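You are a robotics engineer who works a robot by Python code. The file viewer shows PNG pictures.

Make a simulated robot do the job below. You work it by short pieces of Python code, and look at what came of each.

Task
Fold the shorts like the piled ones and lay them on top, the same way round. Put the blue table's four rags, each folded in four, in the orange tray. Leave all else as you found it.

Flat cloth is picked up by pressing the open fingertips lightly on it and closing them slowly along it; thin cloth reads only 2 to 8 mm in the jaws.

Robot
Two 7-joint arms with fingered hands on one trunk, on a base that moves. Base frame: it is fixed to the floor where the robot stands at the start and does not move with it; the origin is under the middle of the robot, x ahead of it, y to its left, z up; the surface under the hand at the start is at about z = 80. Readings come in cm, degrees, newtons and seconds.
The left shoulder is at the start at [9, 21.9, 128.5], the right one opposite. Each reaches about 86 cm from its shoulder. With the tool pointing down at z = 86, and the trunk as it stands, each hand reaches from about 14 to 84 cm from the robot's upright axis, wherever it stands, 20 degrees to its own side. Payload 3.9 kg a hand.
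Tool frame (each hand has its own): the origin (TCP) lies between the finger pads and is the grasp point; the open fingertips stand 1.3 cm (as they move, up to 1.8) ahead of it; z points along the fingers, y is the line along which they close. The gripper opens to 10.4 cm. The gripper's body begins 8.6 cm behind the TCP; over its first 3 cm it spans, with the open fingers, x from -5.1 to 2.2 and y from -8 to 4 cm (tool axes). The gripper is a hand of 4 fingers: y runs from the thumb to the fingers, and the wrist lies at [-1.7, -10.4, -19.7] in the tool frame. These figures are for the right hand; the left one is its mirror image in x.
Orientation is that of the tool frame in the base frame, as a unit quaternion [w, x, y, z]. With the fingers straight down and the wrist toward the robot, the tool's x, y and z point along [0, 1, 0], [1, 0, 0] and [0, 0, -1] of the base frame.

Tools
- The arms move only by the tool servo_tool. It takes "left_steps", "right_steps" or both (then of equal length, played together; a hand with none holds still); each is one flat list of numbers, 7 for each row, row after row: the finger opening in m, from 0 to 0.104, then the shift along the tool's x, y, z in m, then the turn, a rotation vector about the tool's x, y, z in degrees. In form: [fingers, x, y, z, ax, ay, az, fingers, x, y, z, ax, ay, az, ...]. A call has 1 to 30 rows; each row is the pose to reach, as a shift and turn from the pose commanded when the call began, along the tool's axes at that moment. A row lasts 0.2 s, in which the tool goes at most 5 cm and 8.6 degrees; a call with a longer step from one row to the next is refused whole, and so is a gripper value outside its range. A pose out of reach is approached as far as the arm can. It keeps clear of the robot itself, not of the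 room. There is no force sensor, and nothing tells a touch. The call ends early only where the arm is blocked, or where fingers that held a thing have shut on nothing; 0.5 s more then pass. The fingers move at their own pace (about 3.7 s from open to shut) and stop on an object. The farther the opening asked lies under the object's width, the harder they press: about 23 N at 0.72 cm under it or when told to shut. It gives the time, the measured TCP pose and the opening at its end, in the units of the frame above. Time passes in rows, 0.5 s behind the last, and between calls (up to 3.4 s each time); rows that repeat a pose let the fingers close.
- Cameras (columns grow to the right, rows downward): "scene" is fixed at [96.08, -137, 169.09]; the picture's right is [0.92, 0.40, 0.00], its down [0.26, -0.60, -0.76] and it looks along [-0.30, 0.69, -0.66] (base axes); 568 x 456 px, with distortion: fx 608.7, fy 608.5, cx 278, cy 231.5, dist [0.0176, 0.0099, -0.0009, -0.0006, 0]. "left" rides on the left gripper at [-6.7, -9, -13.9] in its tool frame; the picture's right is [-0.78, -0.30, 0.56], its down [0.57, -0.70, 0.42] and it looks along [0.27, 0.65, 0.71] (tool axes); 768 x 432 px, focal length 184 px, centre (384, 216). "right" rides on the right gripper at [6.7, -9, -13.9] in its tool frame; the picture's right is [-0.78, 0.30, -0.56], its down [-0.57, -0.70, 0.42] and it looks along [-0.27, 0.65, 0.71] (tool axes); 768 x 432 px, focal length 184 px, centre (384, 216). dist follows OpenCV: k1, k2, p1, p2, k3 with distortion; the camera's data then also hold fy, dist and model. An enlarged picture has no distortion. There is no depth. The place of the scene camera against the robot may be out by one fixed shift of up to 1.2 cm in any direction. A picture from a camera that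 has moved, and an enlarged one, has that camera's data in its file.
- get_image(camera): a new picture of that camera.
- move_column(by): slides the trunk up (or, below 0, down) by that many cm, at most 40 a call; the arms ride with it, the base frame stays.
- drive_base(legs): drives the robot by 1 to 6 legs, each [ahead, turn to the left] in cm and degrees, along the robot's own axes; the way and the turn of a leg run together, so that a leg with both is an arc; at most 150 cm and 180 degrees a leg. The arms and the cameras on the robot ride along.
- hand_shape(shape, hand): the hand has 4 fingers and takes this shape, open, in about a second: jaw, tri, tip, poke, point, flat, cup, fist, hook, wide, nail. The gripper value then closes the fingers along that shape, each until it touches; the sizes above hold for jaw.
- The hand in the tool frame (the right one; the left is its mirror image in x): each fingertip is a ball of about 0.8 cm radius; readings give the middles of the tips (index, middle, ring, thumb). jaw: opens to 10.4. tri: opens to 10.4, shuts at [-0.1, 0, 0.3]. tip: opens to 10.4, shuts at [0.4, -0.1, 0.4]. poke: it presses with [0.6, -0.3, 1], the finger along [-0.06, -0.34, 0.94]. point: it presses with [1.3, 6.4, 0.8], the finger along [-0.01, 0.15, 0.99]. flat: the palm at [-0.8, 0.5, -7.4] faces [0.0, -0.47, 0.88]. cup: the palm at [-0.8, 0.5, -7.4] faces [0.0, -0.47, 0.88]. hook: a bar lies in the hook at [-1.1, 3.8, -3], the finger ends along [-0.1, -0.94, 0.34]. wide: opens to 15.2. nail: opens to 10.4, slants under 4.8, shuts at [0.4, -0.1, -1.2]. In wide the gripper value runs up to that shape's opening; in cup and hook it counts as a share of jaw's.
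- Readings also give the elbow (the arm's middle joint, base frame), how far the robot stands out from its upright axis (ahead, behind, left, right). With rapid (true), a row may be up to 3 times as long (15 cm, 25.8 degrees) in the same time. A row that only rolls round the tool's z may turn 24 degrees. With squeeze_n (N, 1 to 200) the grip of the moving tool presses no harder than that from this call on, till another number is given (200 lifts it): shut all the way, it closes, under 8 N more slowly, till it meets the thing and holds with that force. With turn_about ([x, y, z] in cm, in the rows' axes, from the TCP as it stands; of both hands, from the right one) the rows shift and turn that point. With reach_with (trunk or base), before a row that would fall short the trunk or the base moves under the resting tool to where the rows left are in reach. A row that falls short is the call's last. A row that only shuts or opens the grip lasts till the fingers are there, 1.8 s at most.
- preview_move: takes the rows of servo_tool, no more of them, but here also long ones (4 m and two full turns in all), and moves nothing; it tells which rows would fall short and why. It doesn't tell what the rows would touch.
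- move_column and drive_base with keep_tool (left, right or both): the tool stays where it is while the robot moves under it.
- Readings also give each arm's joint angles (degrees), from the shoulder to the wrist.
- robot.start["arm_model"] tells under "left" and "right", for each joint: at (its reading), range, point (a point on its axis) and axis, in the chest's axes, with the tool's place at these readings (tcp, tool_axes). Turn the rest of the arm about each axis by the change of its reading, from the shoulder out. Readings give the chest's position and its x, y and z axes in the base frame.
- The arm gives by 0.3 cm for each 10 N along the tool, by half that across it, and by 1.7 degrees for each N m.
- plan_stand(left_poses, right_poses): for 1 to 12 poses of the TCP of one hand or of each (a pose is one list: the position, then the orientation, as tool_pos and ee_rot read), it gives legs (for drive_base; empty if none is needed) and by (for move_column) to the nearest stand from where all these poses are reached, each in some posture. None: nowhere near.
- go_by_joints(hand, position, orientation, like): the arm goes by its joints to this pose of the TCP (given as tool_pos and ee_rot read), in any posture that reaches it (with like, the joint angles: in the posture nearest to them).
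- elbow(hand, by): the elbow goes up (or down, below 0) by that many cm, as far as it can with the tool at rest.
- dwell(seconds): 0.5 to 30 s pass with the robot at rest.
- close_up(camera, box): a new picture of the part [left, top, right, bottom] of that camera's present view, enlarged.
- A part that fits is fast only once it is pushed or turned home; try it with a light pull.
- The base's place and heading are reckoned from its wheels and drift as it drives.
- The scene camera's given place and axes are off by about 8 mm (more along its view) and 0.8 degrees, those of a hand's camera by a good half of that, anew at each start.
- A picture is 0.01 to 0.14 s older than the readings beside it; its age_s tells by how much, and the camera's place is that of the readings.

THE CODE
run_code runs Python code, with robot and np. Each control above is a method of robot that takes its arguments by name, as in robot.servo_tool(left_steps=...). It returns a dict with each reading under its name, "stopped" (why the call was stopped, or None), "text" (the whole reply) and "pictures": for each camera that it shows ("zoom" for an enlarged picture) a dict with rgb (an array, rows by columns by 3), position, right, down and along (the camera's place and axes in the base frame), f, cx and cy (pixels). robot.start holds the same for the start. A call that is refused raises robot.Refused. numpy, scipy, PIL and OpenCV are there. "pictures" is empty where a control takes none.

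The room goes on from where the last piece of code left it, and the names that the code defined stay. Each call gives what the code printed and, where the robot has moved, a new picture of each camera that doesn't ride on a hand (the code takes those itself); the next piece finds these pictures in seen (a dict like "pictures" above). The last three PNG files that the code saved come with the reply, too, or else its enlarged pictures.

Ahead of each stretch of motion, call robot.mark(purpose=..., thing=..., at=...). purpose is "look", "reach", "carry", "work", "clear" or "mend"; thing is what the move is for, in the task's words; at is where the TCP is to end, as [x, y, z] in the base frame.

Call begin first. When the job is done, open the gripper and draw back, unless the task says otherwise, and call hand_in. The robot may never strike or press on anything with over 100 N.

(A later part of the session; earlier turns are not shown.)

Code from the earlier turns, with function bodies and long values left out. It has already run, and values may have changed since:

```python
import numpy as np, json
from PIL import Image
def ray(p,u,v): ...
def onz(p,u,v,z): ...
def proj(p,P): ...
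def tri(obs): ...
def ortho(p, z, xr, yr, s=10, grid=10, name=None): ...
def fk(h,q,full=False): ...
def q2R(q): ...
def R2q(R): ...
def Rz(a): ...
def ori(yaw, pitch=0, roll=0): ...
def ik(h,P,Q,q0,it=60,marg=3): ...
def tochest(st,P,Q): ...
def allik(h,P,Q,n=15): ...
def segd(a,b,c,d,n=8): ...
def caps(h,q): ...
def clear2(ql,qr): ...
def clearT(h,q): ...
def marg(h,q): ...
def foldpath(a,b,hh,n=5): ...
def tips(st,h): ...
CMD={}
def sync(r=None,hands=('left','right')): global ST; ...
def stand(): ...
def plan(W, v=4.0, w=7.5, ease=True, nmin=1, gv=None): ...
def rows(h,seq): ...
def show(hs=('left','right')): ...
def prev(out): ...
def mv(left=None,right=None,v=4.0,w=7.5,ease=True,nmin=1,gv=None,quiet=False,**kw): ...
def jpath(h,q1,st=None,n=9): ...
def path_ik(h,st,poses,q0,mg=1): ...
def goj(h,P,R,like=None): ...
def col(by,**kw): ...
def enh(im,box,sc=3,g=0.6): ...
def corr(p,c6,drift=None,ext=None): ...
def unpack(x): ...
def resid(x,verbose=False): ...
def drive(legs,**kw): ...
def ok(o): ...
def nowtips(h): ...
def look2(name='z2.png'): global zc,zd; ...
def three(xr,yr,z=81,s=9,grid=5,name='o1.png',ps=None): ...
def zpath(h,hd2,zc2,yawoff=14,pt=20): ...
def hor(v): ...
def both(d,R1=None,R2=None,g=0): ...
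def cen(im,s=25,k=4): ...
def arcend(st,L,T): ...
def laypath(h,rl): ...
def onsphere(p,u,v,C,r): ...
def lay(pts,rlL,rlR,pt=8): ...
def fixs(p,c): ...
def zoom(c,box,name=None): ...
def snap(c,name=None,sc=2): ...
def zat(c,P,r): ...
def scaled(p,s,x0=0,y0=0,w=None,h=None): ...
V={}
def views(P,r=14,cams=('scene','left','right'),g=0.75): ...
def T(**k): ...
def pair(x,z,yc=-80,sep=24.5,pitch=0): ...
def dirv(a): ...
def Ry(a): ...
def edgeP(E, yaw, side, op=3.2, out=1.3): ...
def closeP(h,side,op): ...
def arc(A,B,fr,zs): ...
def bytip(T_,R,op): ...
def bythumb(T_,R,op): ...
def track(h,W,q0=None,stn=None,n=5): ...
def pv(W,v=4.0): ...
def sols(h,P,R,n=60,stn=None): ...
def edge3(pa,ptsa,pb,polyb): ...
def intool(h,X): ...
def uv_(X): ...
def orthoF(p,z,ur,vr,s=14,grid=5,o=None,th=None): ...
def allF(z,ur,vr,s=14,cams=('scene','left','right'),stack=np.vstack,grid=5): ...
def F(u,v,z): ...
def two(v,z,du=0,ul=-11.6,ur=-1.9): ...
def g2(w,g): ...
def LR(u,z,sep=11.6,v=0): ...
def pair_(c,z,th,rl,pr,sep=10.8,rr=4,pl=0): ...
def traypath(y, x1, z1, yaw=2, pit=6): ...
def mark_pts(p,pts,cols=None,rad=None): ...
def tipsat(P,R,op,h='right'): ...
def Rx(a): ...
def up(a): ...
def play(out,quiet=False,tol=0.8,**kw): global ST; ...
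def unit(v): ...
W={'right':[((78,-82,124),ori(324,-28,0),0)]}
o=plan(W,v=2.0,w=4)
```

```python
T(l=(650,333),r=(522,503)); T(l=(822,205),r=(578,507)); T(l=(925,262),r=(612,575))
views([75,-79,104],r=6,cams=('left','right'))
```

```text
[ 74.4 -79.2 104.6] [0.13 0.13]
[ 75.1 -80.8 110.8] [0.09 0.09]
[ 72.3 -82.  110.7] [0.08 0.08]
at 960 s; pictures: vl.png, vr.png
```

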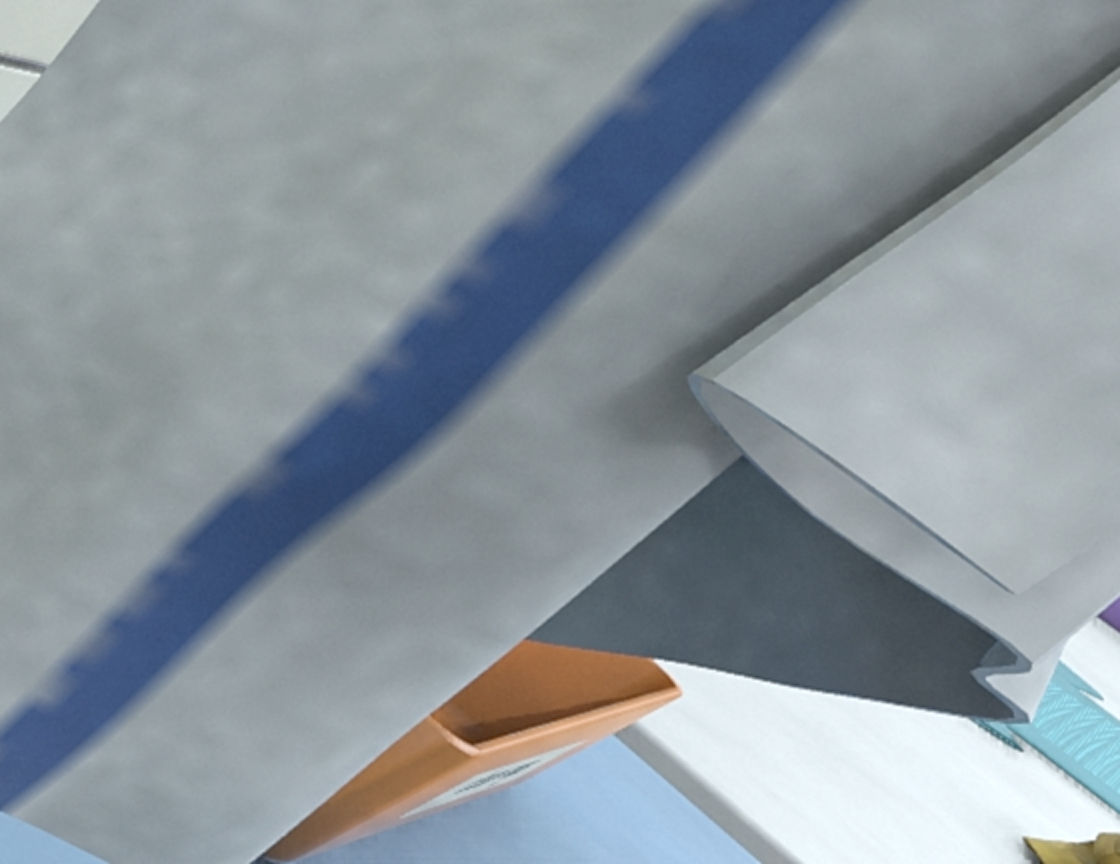

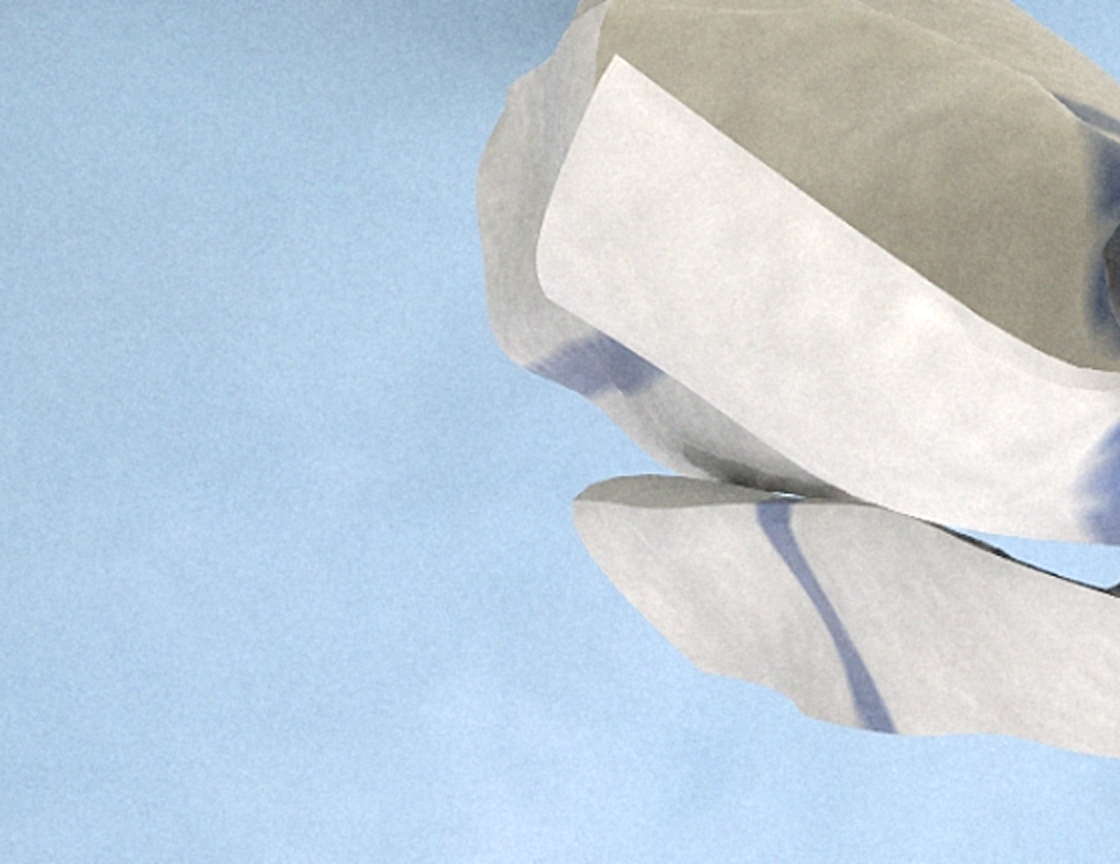

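```python
views([79,-83,94],r=7,cams=('scene','left'))
```

```text
at 964 s; pictures: vs.png, vl.png
```

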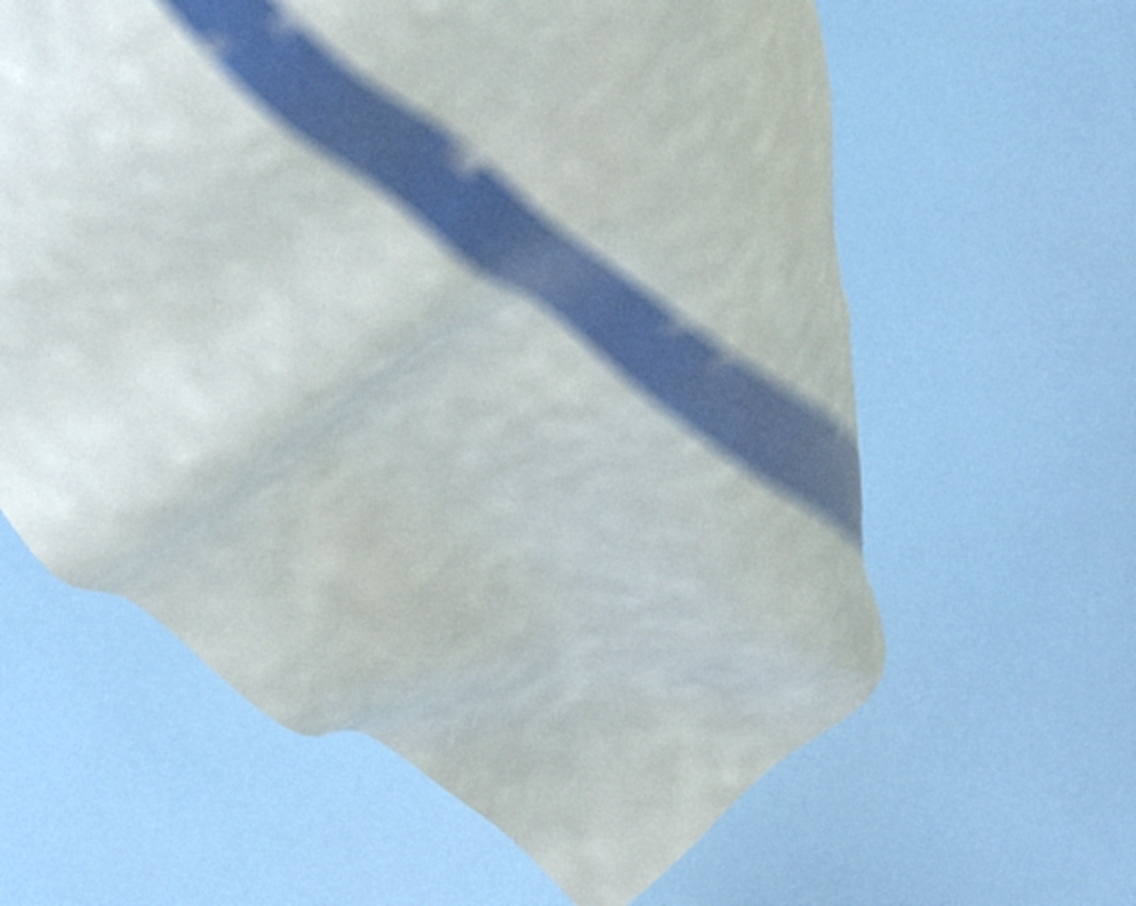

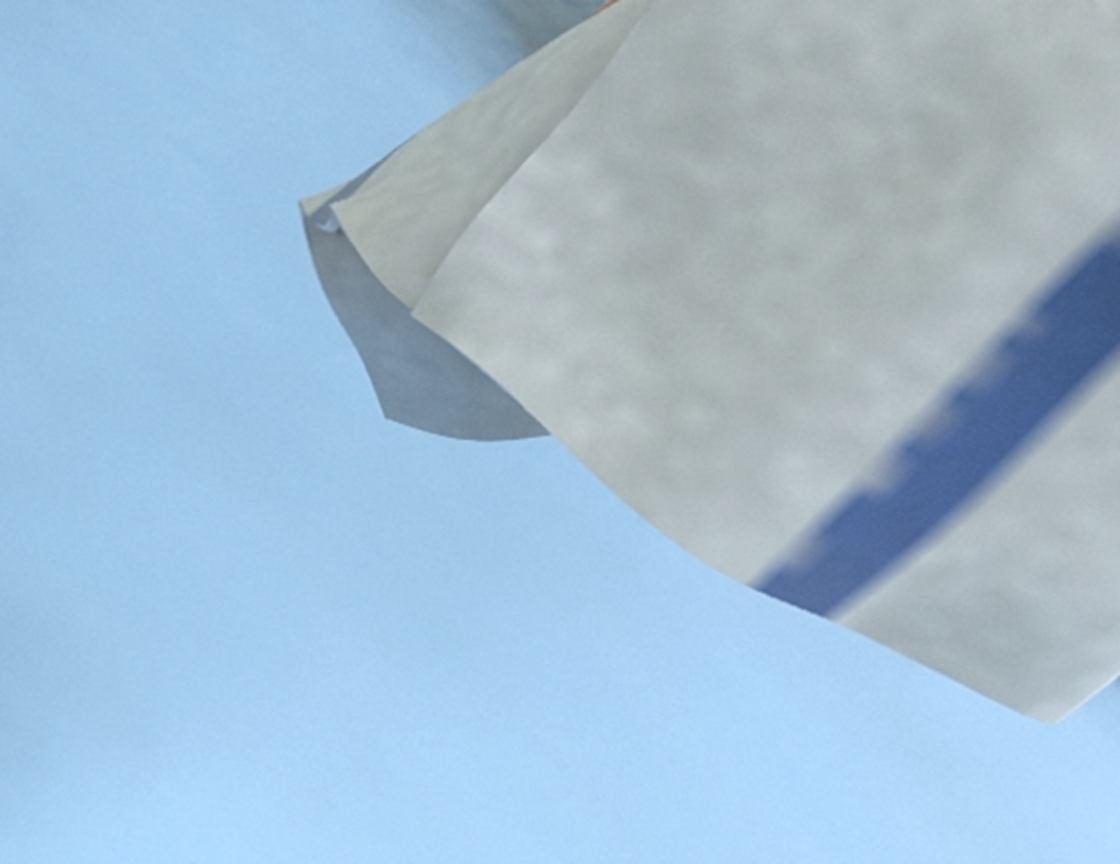

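```python
pL1=V['l']
def onsph(p,u,v,C,L):
    o_,d_=ray(p,u,v); b=o_-np.array(C); bb=b@d_; disc=bb*bb-(b@b-L*L)
    return [o_+d_*(-bb+s*np.sqrt(max(disc,0))) for s in (-1,1)],disc
print(onsph(pL1,413,316,CMD['right'][0],28.6))
for y in (-75,-77,-79,-81):
    o_,d_=ray(pL1,413,316); print((o_+d_*(y-o_[1])/d_[1]).round(1))
robot.mark(purpose='mend',thing='white rag',at=[83,-67,99])
W={'left':[((84,-66,99),ori(-28,0,-62),4.0)]}
track('left',W['left'])
o=plan(W,v=2.0,w=6)
if ok(o):
    play(o)
    views([79,-78,97],r=7,cams=('left',))
```

```text
([array([ 74.42742255, -65.41063171, 100.97849809]), array([ 78.45827071, -76.35808332,  95.96575729])], np.float64(40.30550104058079))
[ 78.  -75.   96.6]
[ 78.7 -77.   95.7]
[ 79.4 -79.   94.8]
[ 80.2 -81.   93.8]
left [ 84. -66.  99.] [ 58  19 -13  45  97 -86  -6] 0.0
left [84.04, -65.95, 98.9] err [ 0.04  0.05 -0.1 ] rot 0.3 gap 3.84 q [58, 13, -1, 45, 84, -90, -6] tipz [99.41 97.76 95.99 98.76]
at 966 s; pictures: scene, vl.png
```

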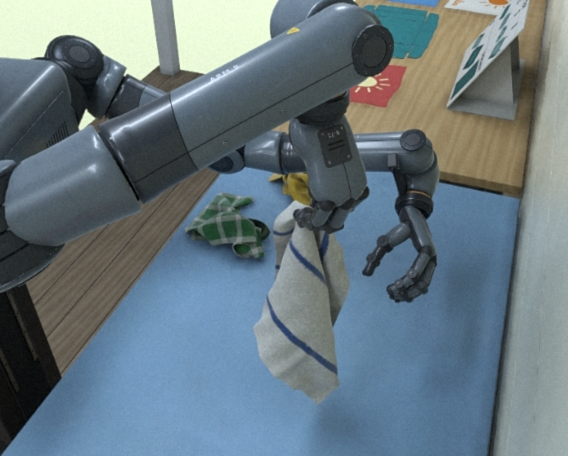

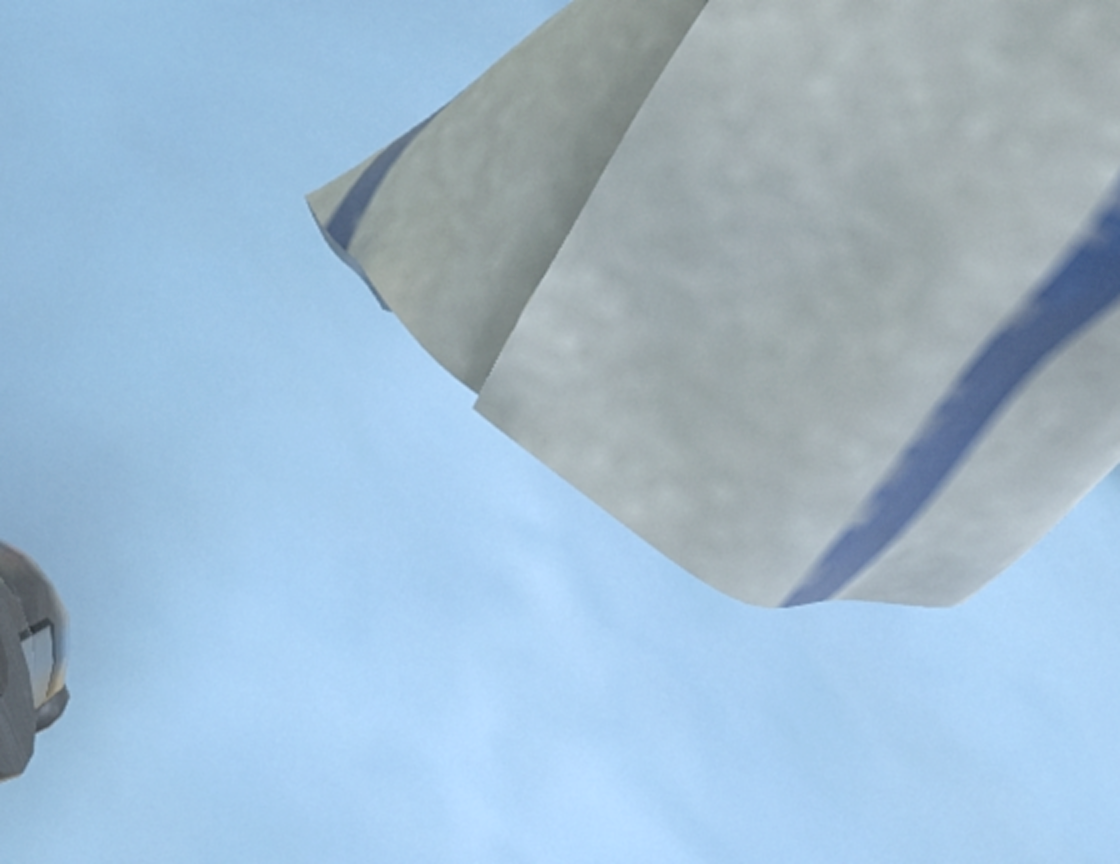

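```python
pL2=V['l']
def T2(pa,a,pb,b):
    X,e=tri([(pa,*a),(pb,*b)]); print(X.round(1),np.round(e,2)); return X
c4=T2(pL1,(413,316),pL2,(474,407))
T2(pL1,(792,603),pL2,(803,603))
T2(pL1,(1052,722),pL2,(953,606))
T2(pL1,(299,201),pL2,(306,197))
for X,e in edge3(pL1,[(480,215),(560,115)],pL2,[(474,407),(530,300),(590,195),(650,95),(708,0)]): print(X.round(1),round(e,2))
for X,e in edge3(pL1,[(500,385),(600,485)],pL2,[(474,407),(600,505),(700,580),(750,604)]): print(X.round(1),round(e,2))
```

```text
[ 79.3 -78.8  94.9] [0.05 0.05]
[ 74.6 -79.4  95.9] [0.04 0.04]
[ 72.8 -82.   96.1] [0.04 0.04]
[ 83.6 -83.8  92.4] [0.05 0.05]
[ 79.7 -78.5  96.4] 0.0
[ 80.1 -78.8  97.9] 0.0
[ 78.  -78.6  95.2] 0.0
[ 76.6 -78.9  95.3] 0.0
at 966 s; pictures: none, as the robot has not moved
```

```python
Rp=ori(-50,0,-64); Fp=np.array([78.1,-78.8,97.2]); op=3.6
print(((c4-Fp)@Rp).round(1), ((np.array([80.1,-78.8,97.9])-Fp)@Rp).round(1), tipsat(Fp,Rp,op,'left').round(1))
W={'left':[(Fp-5*Rp[:,2]+0.5*Rp[:,1],Rp,op),(Fp+0.3*Rp[:,1],Rp,op)]}
track('left',W['left'])
robot.mark(purpose='mend',thing='white rag',at=Fp.tolist())
o=plan(W,v=1.8,w=6)
if ok(o):
    play(o)
    views(Fp,r=5,cams=('left',))
```

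```text
[2.5 0.8 0.2] [ 0.   1.3 -1.7] [[ 79.2 -81.3  97.8]
 [ 79.9 -80.7  96. ]
 [ 80.8 -79.9  94.3]
 [ 76.2 -77.   97.1]]
left [ 82. -76.  99.] [ 77   4  -9  16  91 -98 -22] 1.8
left [ 78. -79.  97.] [ 63   7 -20  39  99 -94 -13] 1.6
left hand would fall short: row 4, 5, 6, 7, 8, 9 (row 4: the arm is stretched; short by 0.7 cm and 2.0 degrees; another posture of the arm reaches the last pose; with reach_with the robot looks for a place from which the rows are in reach)
at 966 s; pictures: scene
```

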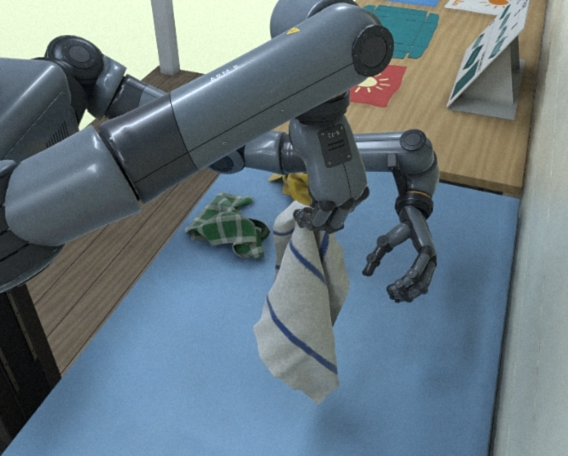

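```python
Rp=ori(-43,0,-63); Fp=np.array([77.9,-79.0,96.9]); op=3.8
print(((c4-Fp)@Rp).round(1), ((np.array([80.1,-78.8,97.9])-Fp)@Rp).round(1), tipsat(Fp+0.4*Rp[:,1],Rp,op,'left').round(1))
W={'left':[(Fp-4.2*Rp[:,2]+0.7*Rp[:,1],ori(-37,0,-61),op),(Fp+0.4*Rp[:,1],Rp,op)]}
track('left',W['left'])
o=plan(W,v=1.8,w=6)
if ok(o):
    play(o)
    views(Fp,r=5,cams=('left',))
```

```text
[ 2.3  0.9 -0.1] [-0.1  1.5 -1.9] [[ 79.7 -81.7  97.5]
 [ 80.3 -81.   95.7]
 [ 81.2 -80.1  94.1]
 [ 76.  -77.6  96.8]]
left [ 81. -77.  99.] [ 55  14 -22  58  98 -82  -1] 0.0
left [ 78. -79.  97.] [ 55  14 -28  57 105 -83  -4] 0.0
left [78.25, -79.19, 96.71] err [ 0.06  0.08 -0.19] rot 0.3 gap 3.68 q [52, 8, -17, 58, 92, -88, -3] tipz [97.24 95.5  93.85 96.57]
at 969 s; pictures: scene, vl.png
```

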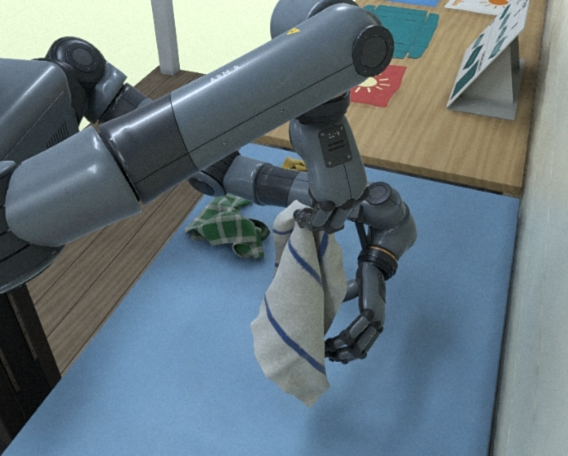

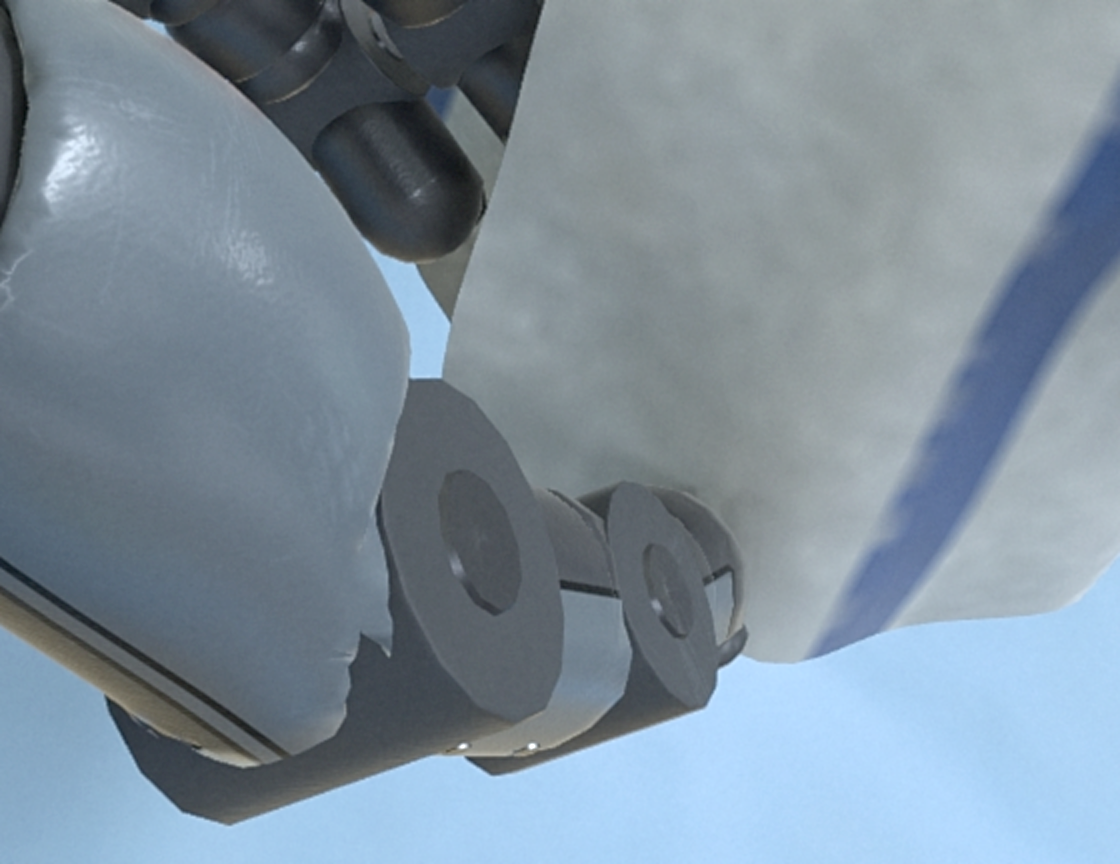

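```python
mv(left=[(Fp+0.15*Rp[:,2],None,0),(None,None,0)],v=0.3,gv=0.55,ease=False)
views(Fp,r=5,cams=('left','scene'))
```

```text
left [77.9, -79.09, 96.69] err [ 0.09  0.01 -0.14] rot 0.3 gap 0.32 q [51, 10, -20, 59, 96, -87, -2] tipz [97.24 95.54 94.03 96.6 ]
at 977 s; pictures: scene, vl.png, vs.png
```

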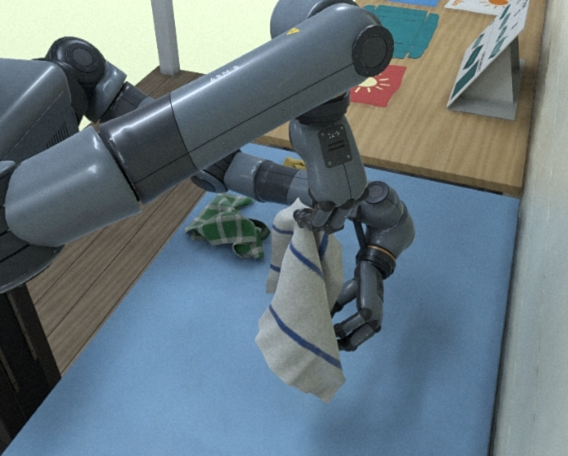

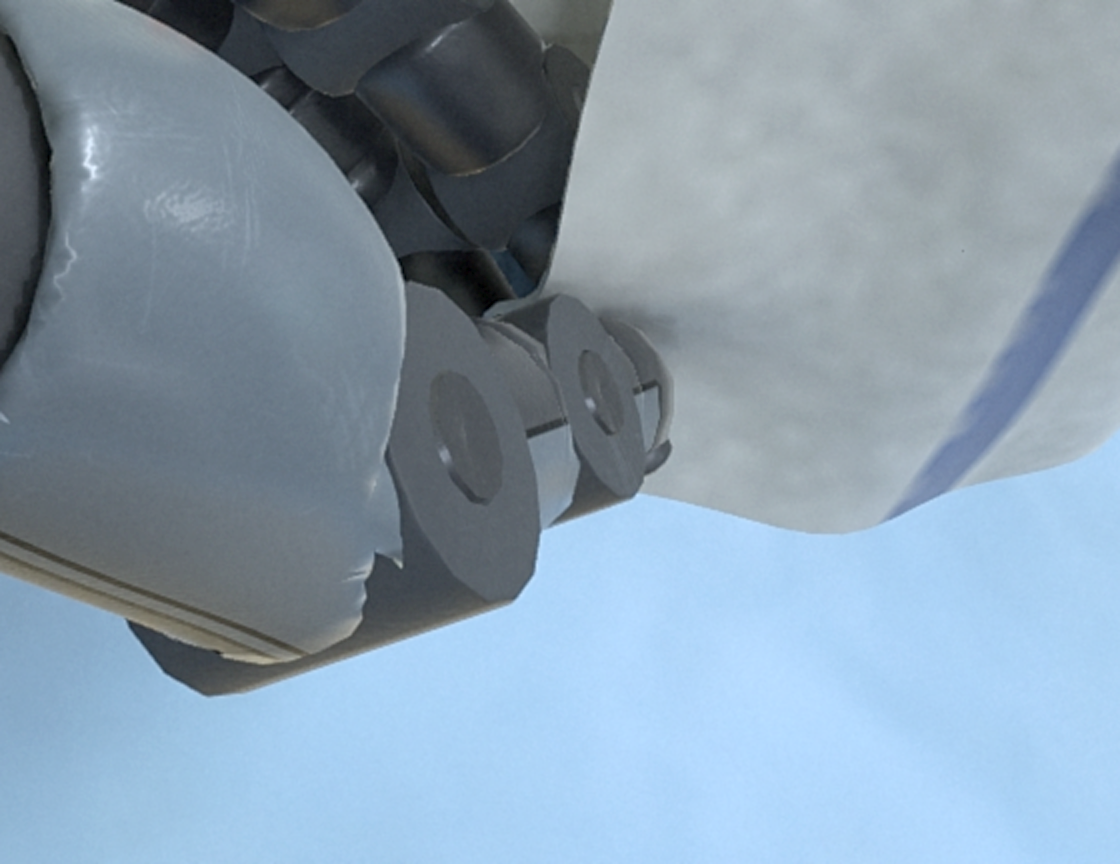

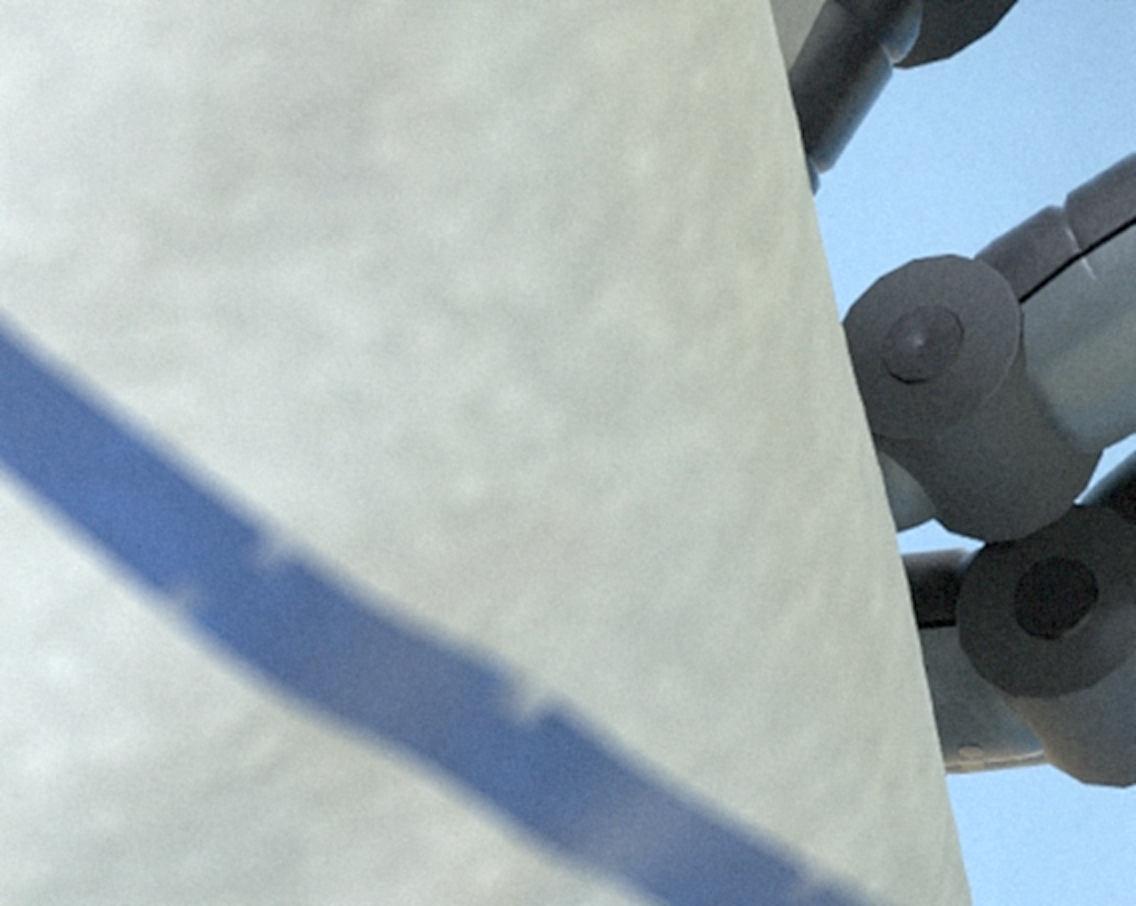

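```python
robot.mark(purpose='mend',thing='white rag',at=[76,-63,123])
W={'left':[((77,-71,101),ori(-32,0,-50),0),((76,-66,110),ori(-20,0,-28),0),((76,-63,121),ori(-10,5,0),0)],
   'right':[((80,-88,120),ori(324,-26,0),0),((81,-88,114),ori(324,-22,0),0),((81,-84,109),ori(324,-18,0),0)]}
track('left',W['left']); track('right',W['right'])
o=plan(W,v=2.2,w=5)
print([round(float(np.linalg.norm(a[0]-b[0])),1) for a,b in zip(o['left'],o['right'])])
if ok(o):
    play(o)
    views([78,-74,105],r=20,cams=('scene',))
```

```text
left [ 77. -71. 101.] [ 45  32 -27  87  98 -76  10] 0.0
left [ 76. -66. 110.] [ 53  52 -32 108  87 -71  30] 0.0
left [ 76. -63. 121.] [ 78  64 -47 117  75 -77  45] 0.0
right [ 80. -88. 120.] [116  70 -97  82 -72  96 -97] 0.0
right [ 81. -88. 114.] [111  70 -96  87 -79  90 -93] 0.0
right [ 81. -84. 109.] [107  62 -96  87 -84  87 -85] 0.0
[27.0, 26.6, 26.3, 26.2, 25.9, 25.1, 24.3, 23.5, 23.0, 22.9, 23.0, 23.1, 23.4, 23.6, 23.9, 24.2, 24.5, 24.7]
left [76.13, -63.02, 120.94] err [ 0.13 -0.02 -0.06] rot 0.6 gap 0.04 q [65, 46, -28, 114, 62, -95, 38] tipz [120.53 120.66 120.97 120.85]
right [80.91, -84.07, 108.95] err [-0.09 -0.07 -0.05] rot 0.3 gap 0.08 q [104, 63, -91, 88, -87, 89, -84] tipz [108.47 108.12 108.8  108.92]
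at 981 s; pictures: scene, vs.png
```

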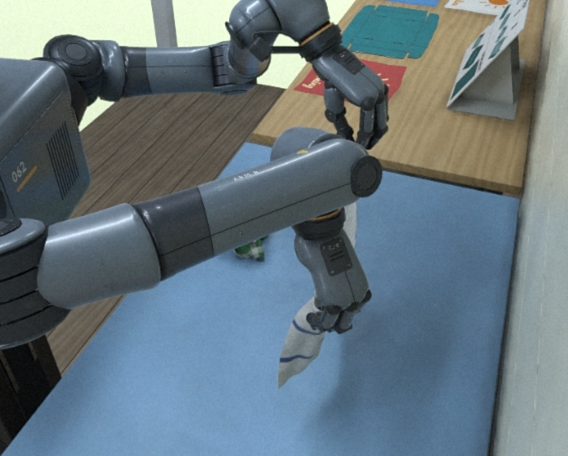

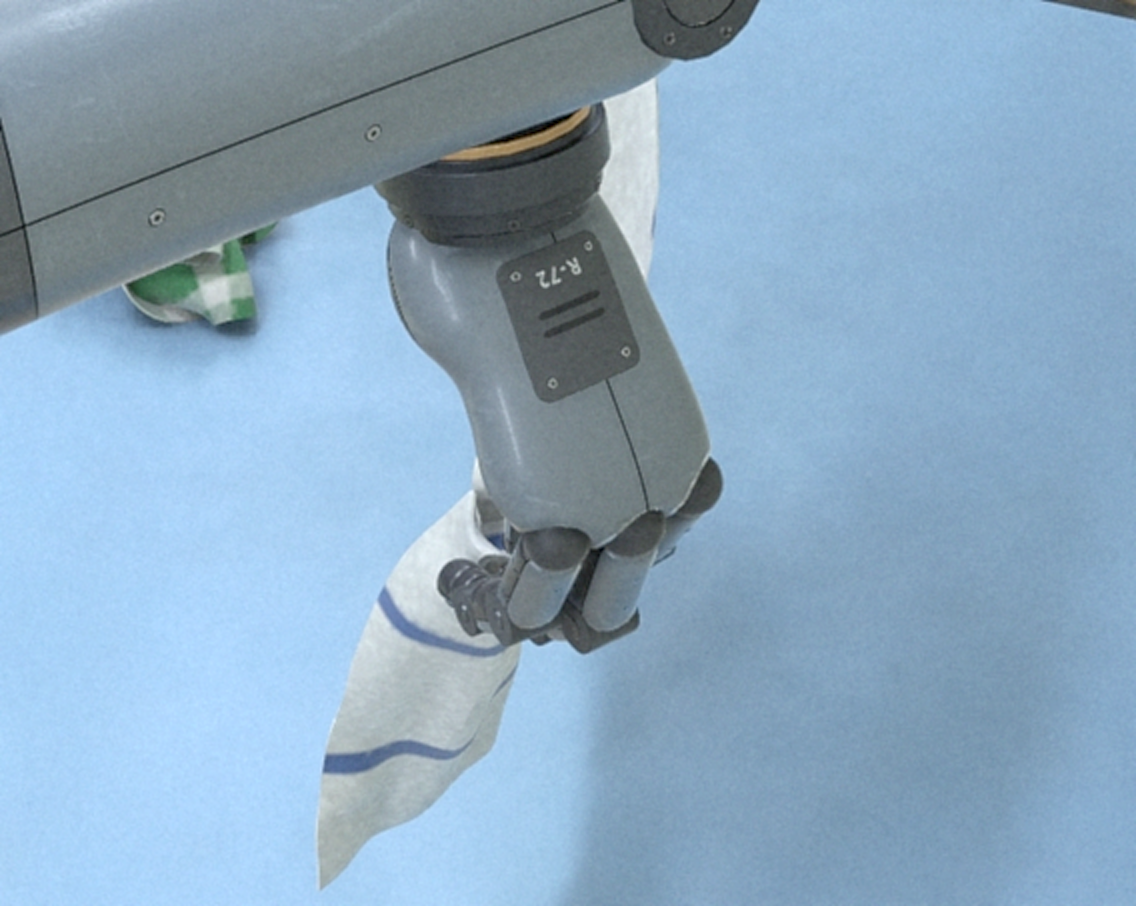

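```python
z=zat('left',CMD['left'][0],6); Image.fromarray((255*(z['rgb']/255.)**0.7).astype(np.uint8)).save('z1.png')
z=zat('right',CMD['right'][0]+[0,4,0],12); Image.fromarray((255*(z['rgb']/255.)**0.7).astype(np.uint8)).save('z2.png')
```

```text
at 982 s; pictures: z1.png, z2.png
```

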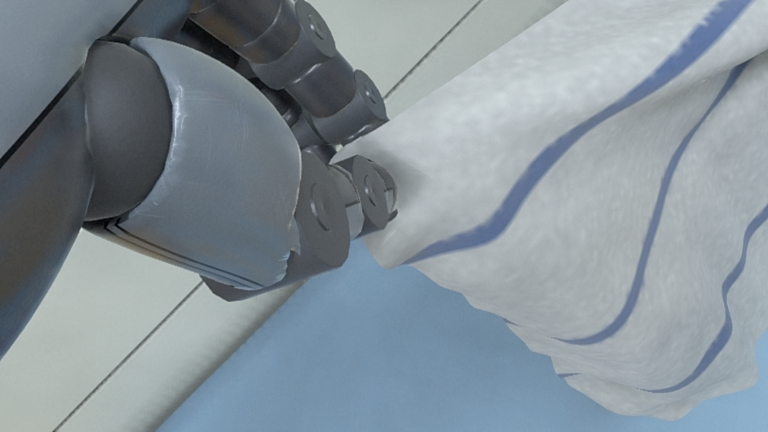

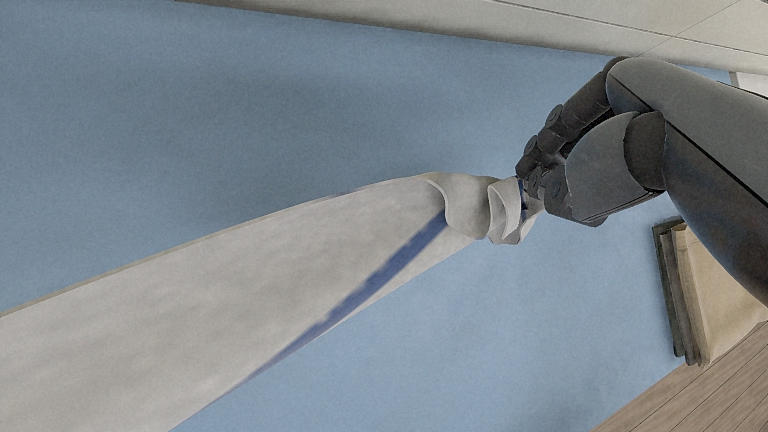

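```python
P,R,_=CMD['right']
mv(right=[(P+[0,-0.5,0],R,3.0)],gv=0.9,v=1,ease=False,quiet=True)
W={'right':[((82,-92,110),ori(324,-12,0),3.8),((84,-104,110),ori(330,0,0),4.0)],'left':[((76,-63,122.5),ori(-10,3,20),0),((76,-63,124),ori(-10,0,48),0)]}
track('left',W['left'])
o=plan(W,v=2.2,w=4.5)
if ok(o): play(o)
Pw=np.array([80,-90,103.]); Rw=ori(15,0,70)
q1,e=ik('right',*tochest(stand(),Pw,Rw),np.array([8,33,7,122,82,-59,34.]),it=100); print(q1.round(),e)
jpath('right',q1)
views([76,-65,104],r=21,cams=('scene','right'))
```

```text
left [ 76. -63. 122.] [ 95  62 -64 117  69 -85  44] 0.0
left [ 76. -63. 124.] [118  55 -90 117  63 -91  43] 0.0
right [83.85, -104.13, 109.89] err [-0.15 -0.13 -0.11] rot 0.3 gap 3.96 q [105, 95, -96, 108, -106, 81, -99] tipz [109.51 109.45 109.92 109.59]
left [76.16, -63.1, 123.92] err [ 0.16 -0.1  -0.08] rot 0.6 gap 0.04 q [95, 48, -67, 114, 49, -106, 33] tipz [123.1  124.51 126.18 123.85]
[  1.  33.   9. 120.  84. -60.  38.] 0.0010282256227301632
[  84. -104.  110.] [  52. -127.  133.] [ 0.  0. -1.]
[ 78. -86. 110.] [  56. -125.  131.] [-0.   0.6 -0.8]
[ 72. -72. 117.] [  58. -123.  127.] [ 0.   1.  -0.2]
[ 72. -68. 128.] [  60. -122.  122.] [0.3 0.9 0.4]
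[ 79. -70. 133.] [  60. -121.  117.] [0.7 0.5 0.5]
[ 88. -76. 129.] [  58. -121.  111.] [1.  0.2 0. ]
[ 91. -82. 119.] [  55. -121.  105.] [ 0.8  0.3 -0.5]
[ 88. -86. 108.] [  49. -121.  100.] [ 0.4  0.6 -0.7]
[ 80. -90. 103.] [  43. -120.   97.] [ 0.   0.9 -0.3]
at 987 s; pictures: scene, vs.png, vr.png
```

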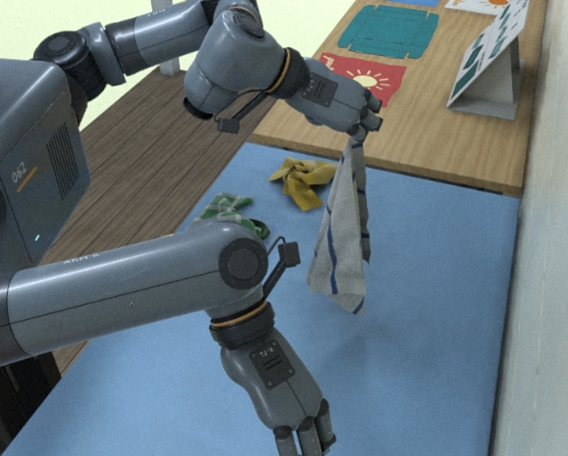

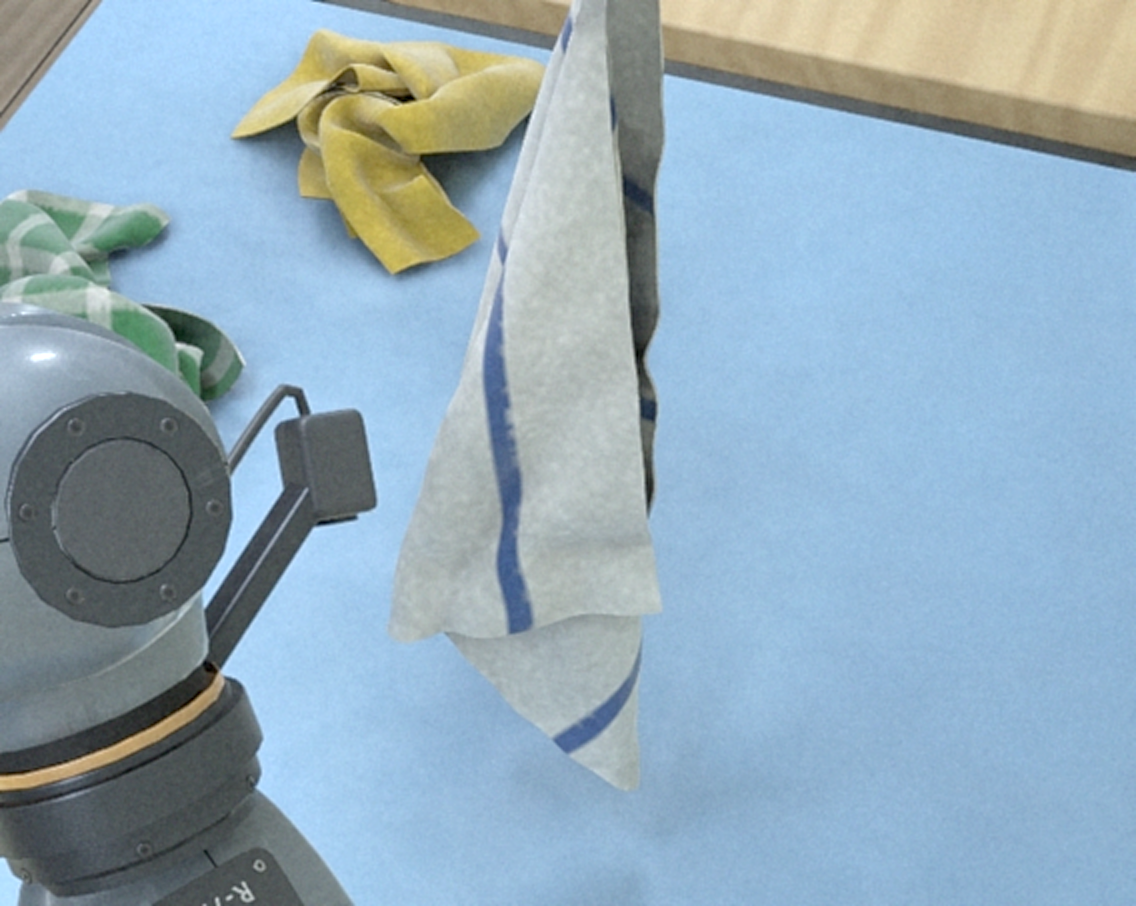

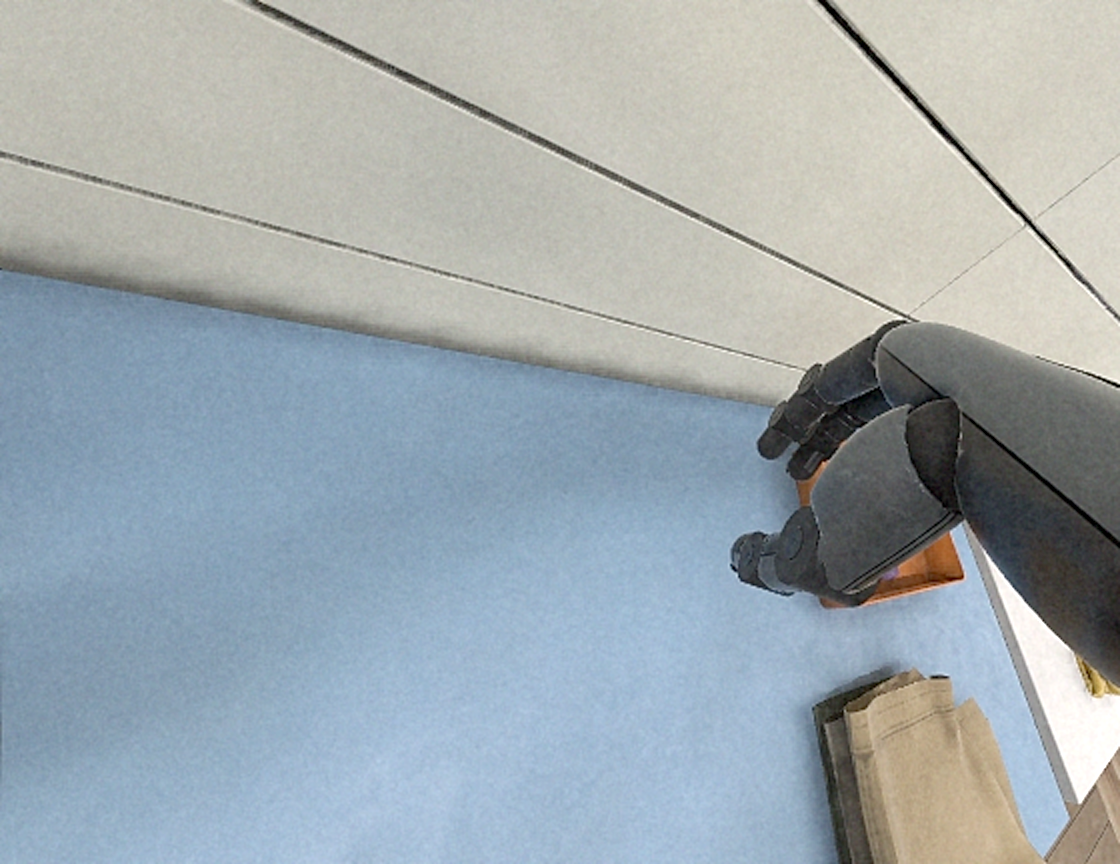

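```python
for Pw,Rw,q0 in [((84,-104,108),ori(-10,0,20),[10,45,0,115,60,-80,40]),((84,-112,104),ori(10,0,50),[0,50,10,115,80,-60,40]),((84,-104,110),ori(330,0,0),[105,95,-96,108,74,-81,81]),((82,-100,104),ori(10,0,60),[18,80,-36,109,-12,22,150])]:
    q1,e=ik('right',*tochest(stand(),np.array(Pw,float),Rw),np.array(q0,float),it=100); print(Pw,q1.round(),round(e,2))
    jpath('right',q1)
```

```text
(84, -104, 108) [  9.  61.   7. 128.  51. -85.  64.] 0.0
[  84. -104.  110.] [  52. -127.  133.] [ 0.  0. -1.]
[ 80. -87. 111.] [  54. -126.  131.] [ 0.1  0.6 -0.8]
[ 76. -76. 119.] [  56. -125.  129.] [ 0.2  1.  -0.2]
[ 76. -72. 130.] [  57. -125.  126.] [0.4 0.8 0.4]
[ 82. -76. 137.] [  57. -125.  122.] [0.8 0.3 0.6]
[ 88. -84. 136.] [  57. -125.  118.] [ 1.  -0.2  0.2]
[ 92. -92. 128.] [  55. -126.  114.] [ 0.9 -0.3 -0.4]
[ 91. -99. 117.] [  52. -127.  111.] [ 0.5 -0.  -0.8]
[  84. -104.  108.] [  48. -128.  108.] [ 0.1  0.3 -0.9]
(84, -112, 104) [ -4.  57.  27. 103.  99. -70.  22.] 0.0
[  84. -104.  110.] [  52. -127.  133.] [ 0.  0. -1.]
[ 80. -87. 112.] [  55. -126.  131.] [ 0.1  0.7 -0.8]
[ 78. -76. 123.] [  56. -125.  128.] [ 0.1  1.  -0.1]
[ 82. -76. 135.] [  57. -125.  124.] [0.4 0.8 0.5]
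[ 91. -84. 140.] [  57. -125.  120.] [0.8 0.2 0.6]
[100. -96. 133.] [  55. -126.  116.] [ 1.  -0.3  0.1]
[ 101. -105.  120.] [  52. -127.  111.] [ 0.8 -0.2 -0.6]
[  95. -110.  108.] [  48. -128.  108.] [ 0.4  0.3 -0.9]
[  84. -112.  104.] [  43. -129.  106.] [ 0.1  0.8 -0.6]
(84, -104, 110) [ 98.  97. -94. 128.  67. -83.  99.] 0.0
[  84. -104.  110.] [  52. -127.  133.] [ 0.  0. -1.]
[ 81. -91. 112.] [  52. -127.  133.] [ 0.2  0.6 -0.8]
[ 80. -82. 120.] [  52. -127.  133.] [ 0.4  0.9 -0.2]
[ 82. -80. 128.] [  52. -127.  133.] [0.7 0.7 0.3]
[ 87. -83. 133.] [  52. -127.  132.] [0.9 0.1 0.3]
[ 92. -88. 132.] [  52. -127.  132.] [ 1.  -0.3 -0.1]
[ 93. -94. 126.] [  52. -127.  132.] [ 0.7 -0.4 -0.6]
[  91. -100.  117.] [  52. -127.  132.] [ 0.3 -0.2 -0.9]
[  84. -104.  110.] [  52. -127.  132.] [-0.  0. -1.]
(82, -100, 104) [ -4. 101. -25. 109.  11.  26. 139.] 0.01
[  84. -104.  110.] [  52. -127.  133.] [ 0.  0. -1.]
[ 82. -99. 106.] [  52. -127.  131.] [ 0.2  0.5 -0.9]
[ 80. -95. 105.] [  52. -128.  129.] [ 0.4  0.6 -0.6]
[ 80. -94. 104.] [  51. -129.  128.] [ 0.6  0.6 -0.5]
[ 79. -94. 103.] [  50. -130.  126.] [ 0.7  0.3 -0.6]
[ 79. -95. 103.] [  49. -131.  125.] [ 0.6  0.2 -0.8]
[ 78. -96. 103.] [  48. -131.  125.] [ 0.3  0.3 -0.9]
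[ 79. -97. 103.] [  46. -132.  124.] [ 0.1  0.6 -0.8]
[  82. -100.  104.] [  45. -132.  125.] [ 0.1  0.9 -0.5]
at 987 s; pictures: none, as the robot has not moved
```

```python
ps=snap('scene','s.png'); pr=snap('right','r.png'); pl=snap('left','l.png')
show(['left','right'])
```

```text
left [76.16, -63.1, 123.92] err [ 0.16 -0.1  -0.08] rot 0.6 gap 0.04 q [95, 48, -67, 114, 49, -106, 33] tipz [123.1  124.51 126.18 123.85]
right [83.85, -104.13, 109.89] err [-0.15 -0.13 -0.11] rot 0.3 gap 3.96 q [105, 95, -96, 108, -106, 81, -99] tipz [109.51 109.45 109.92 109.59]
at 993 s; pictures: s.png, r.png, l.png
```

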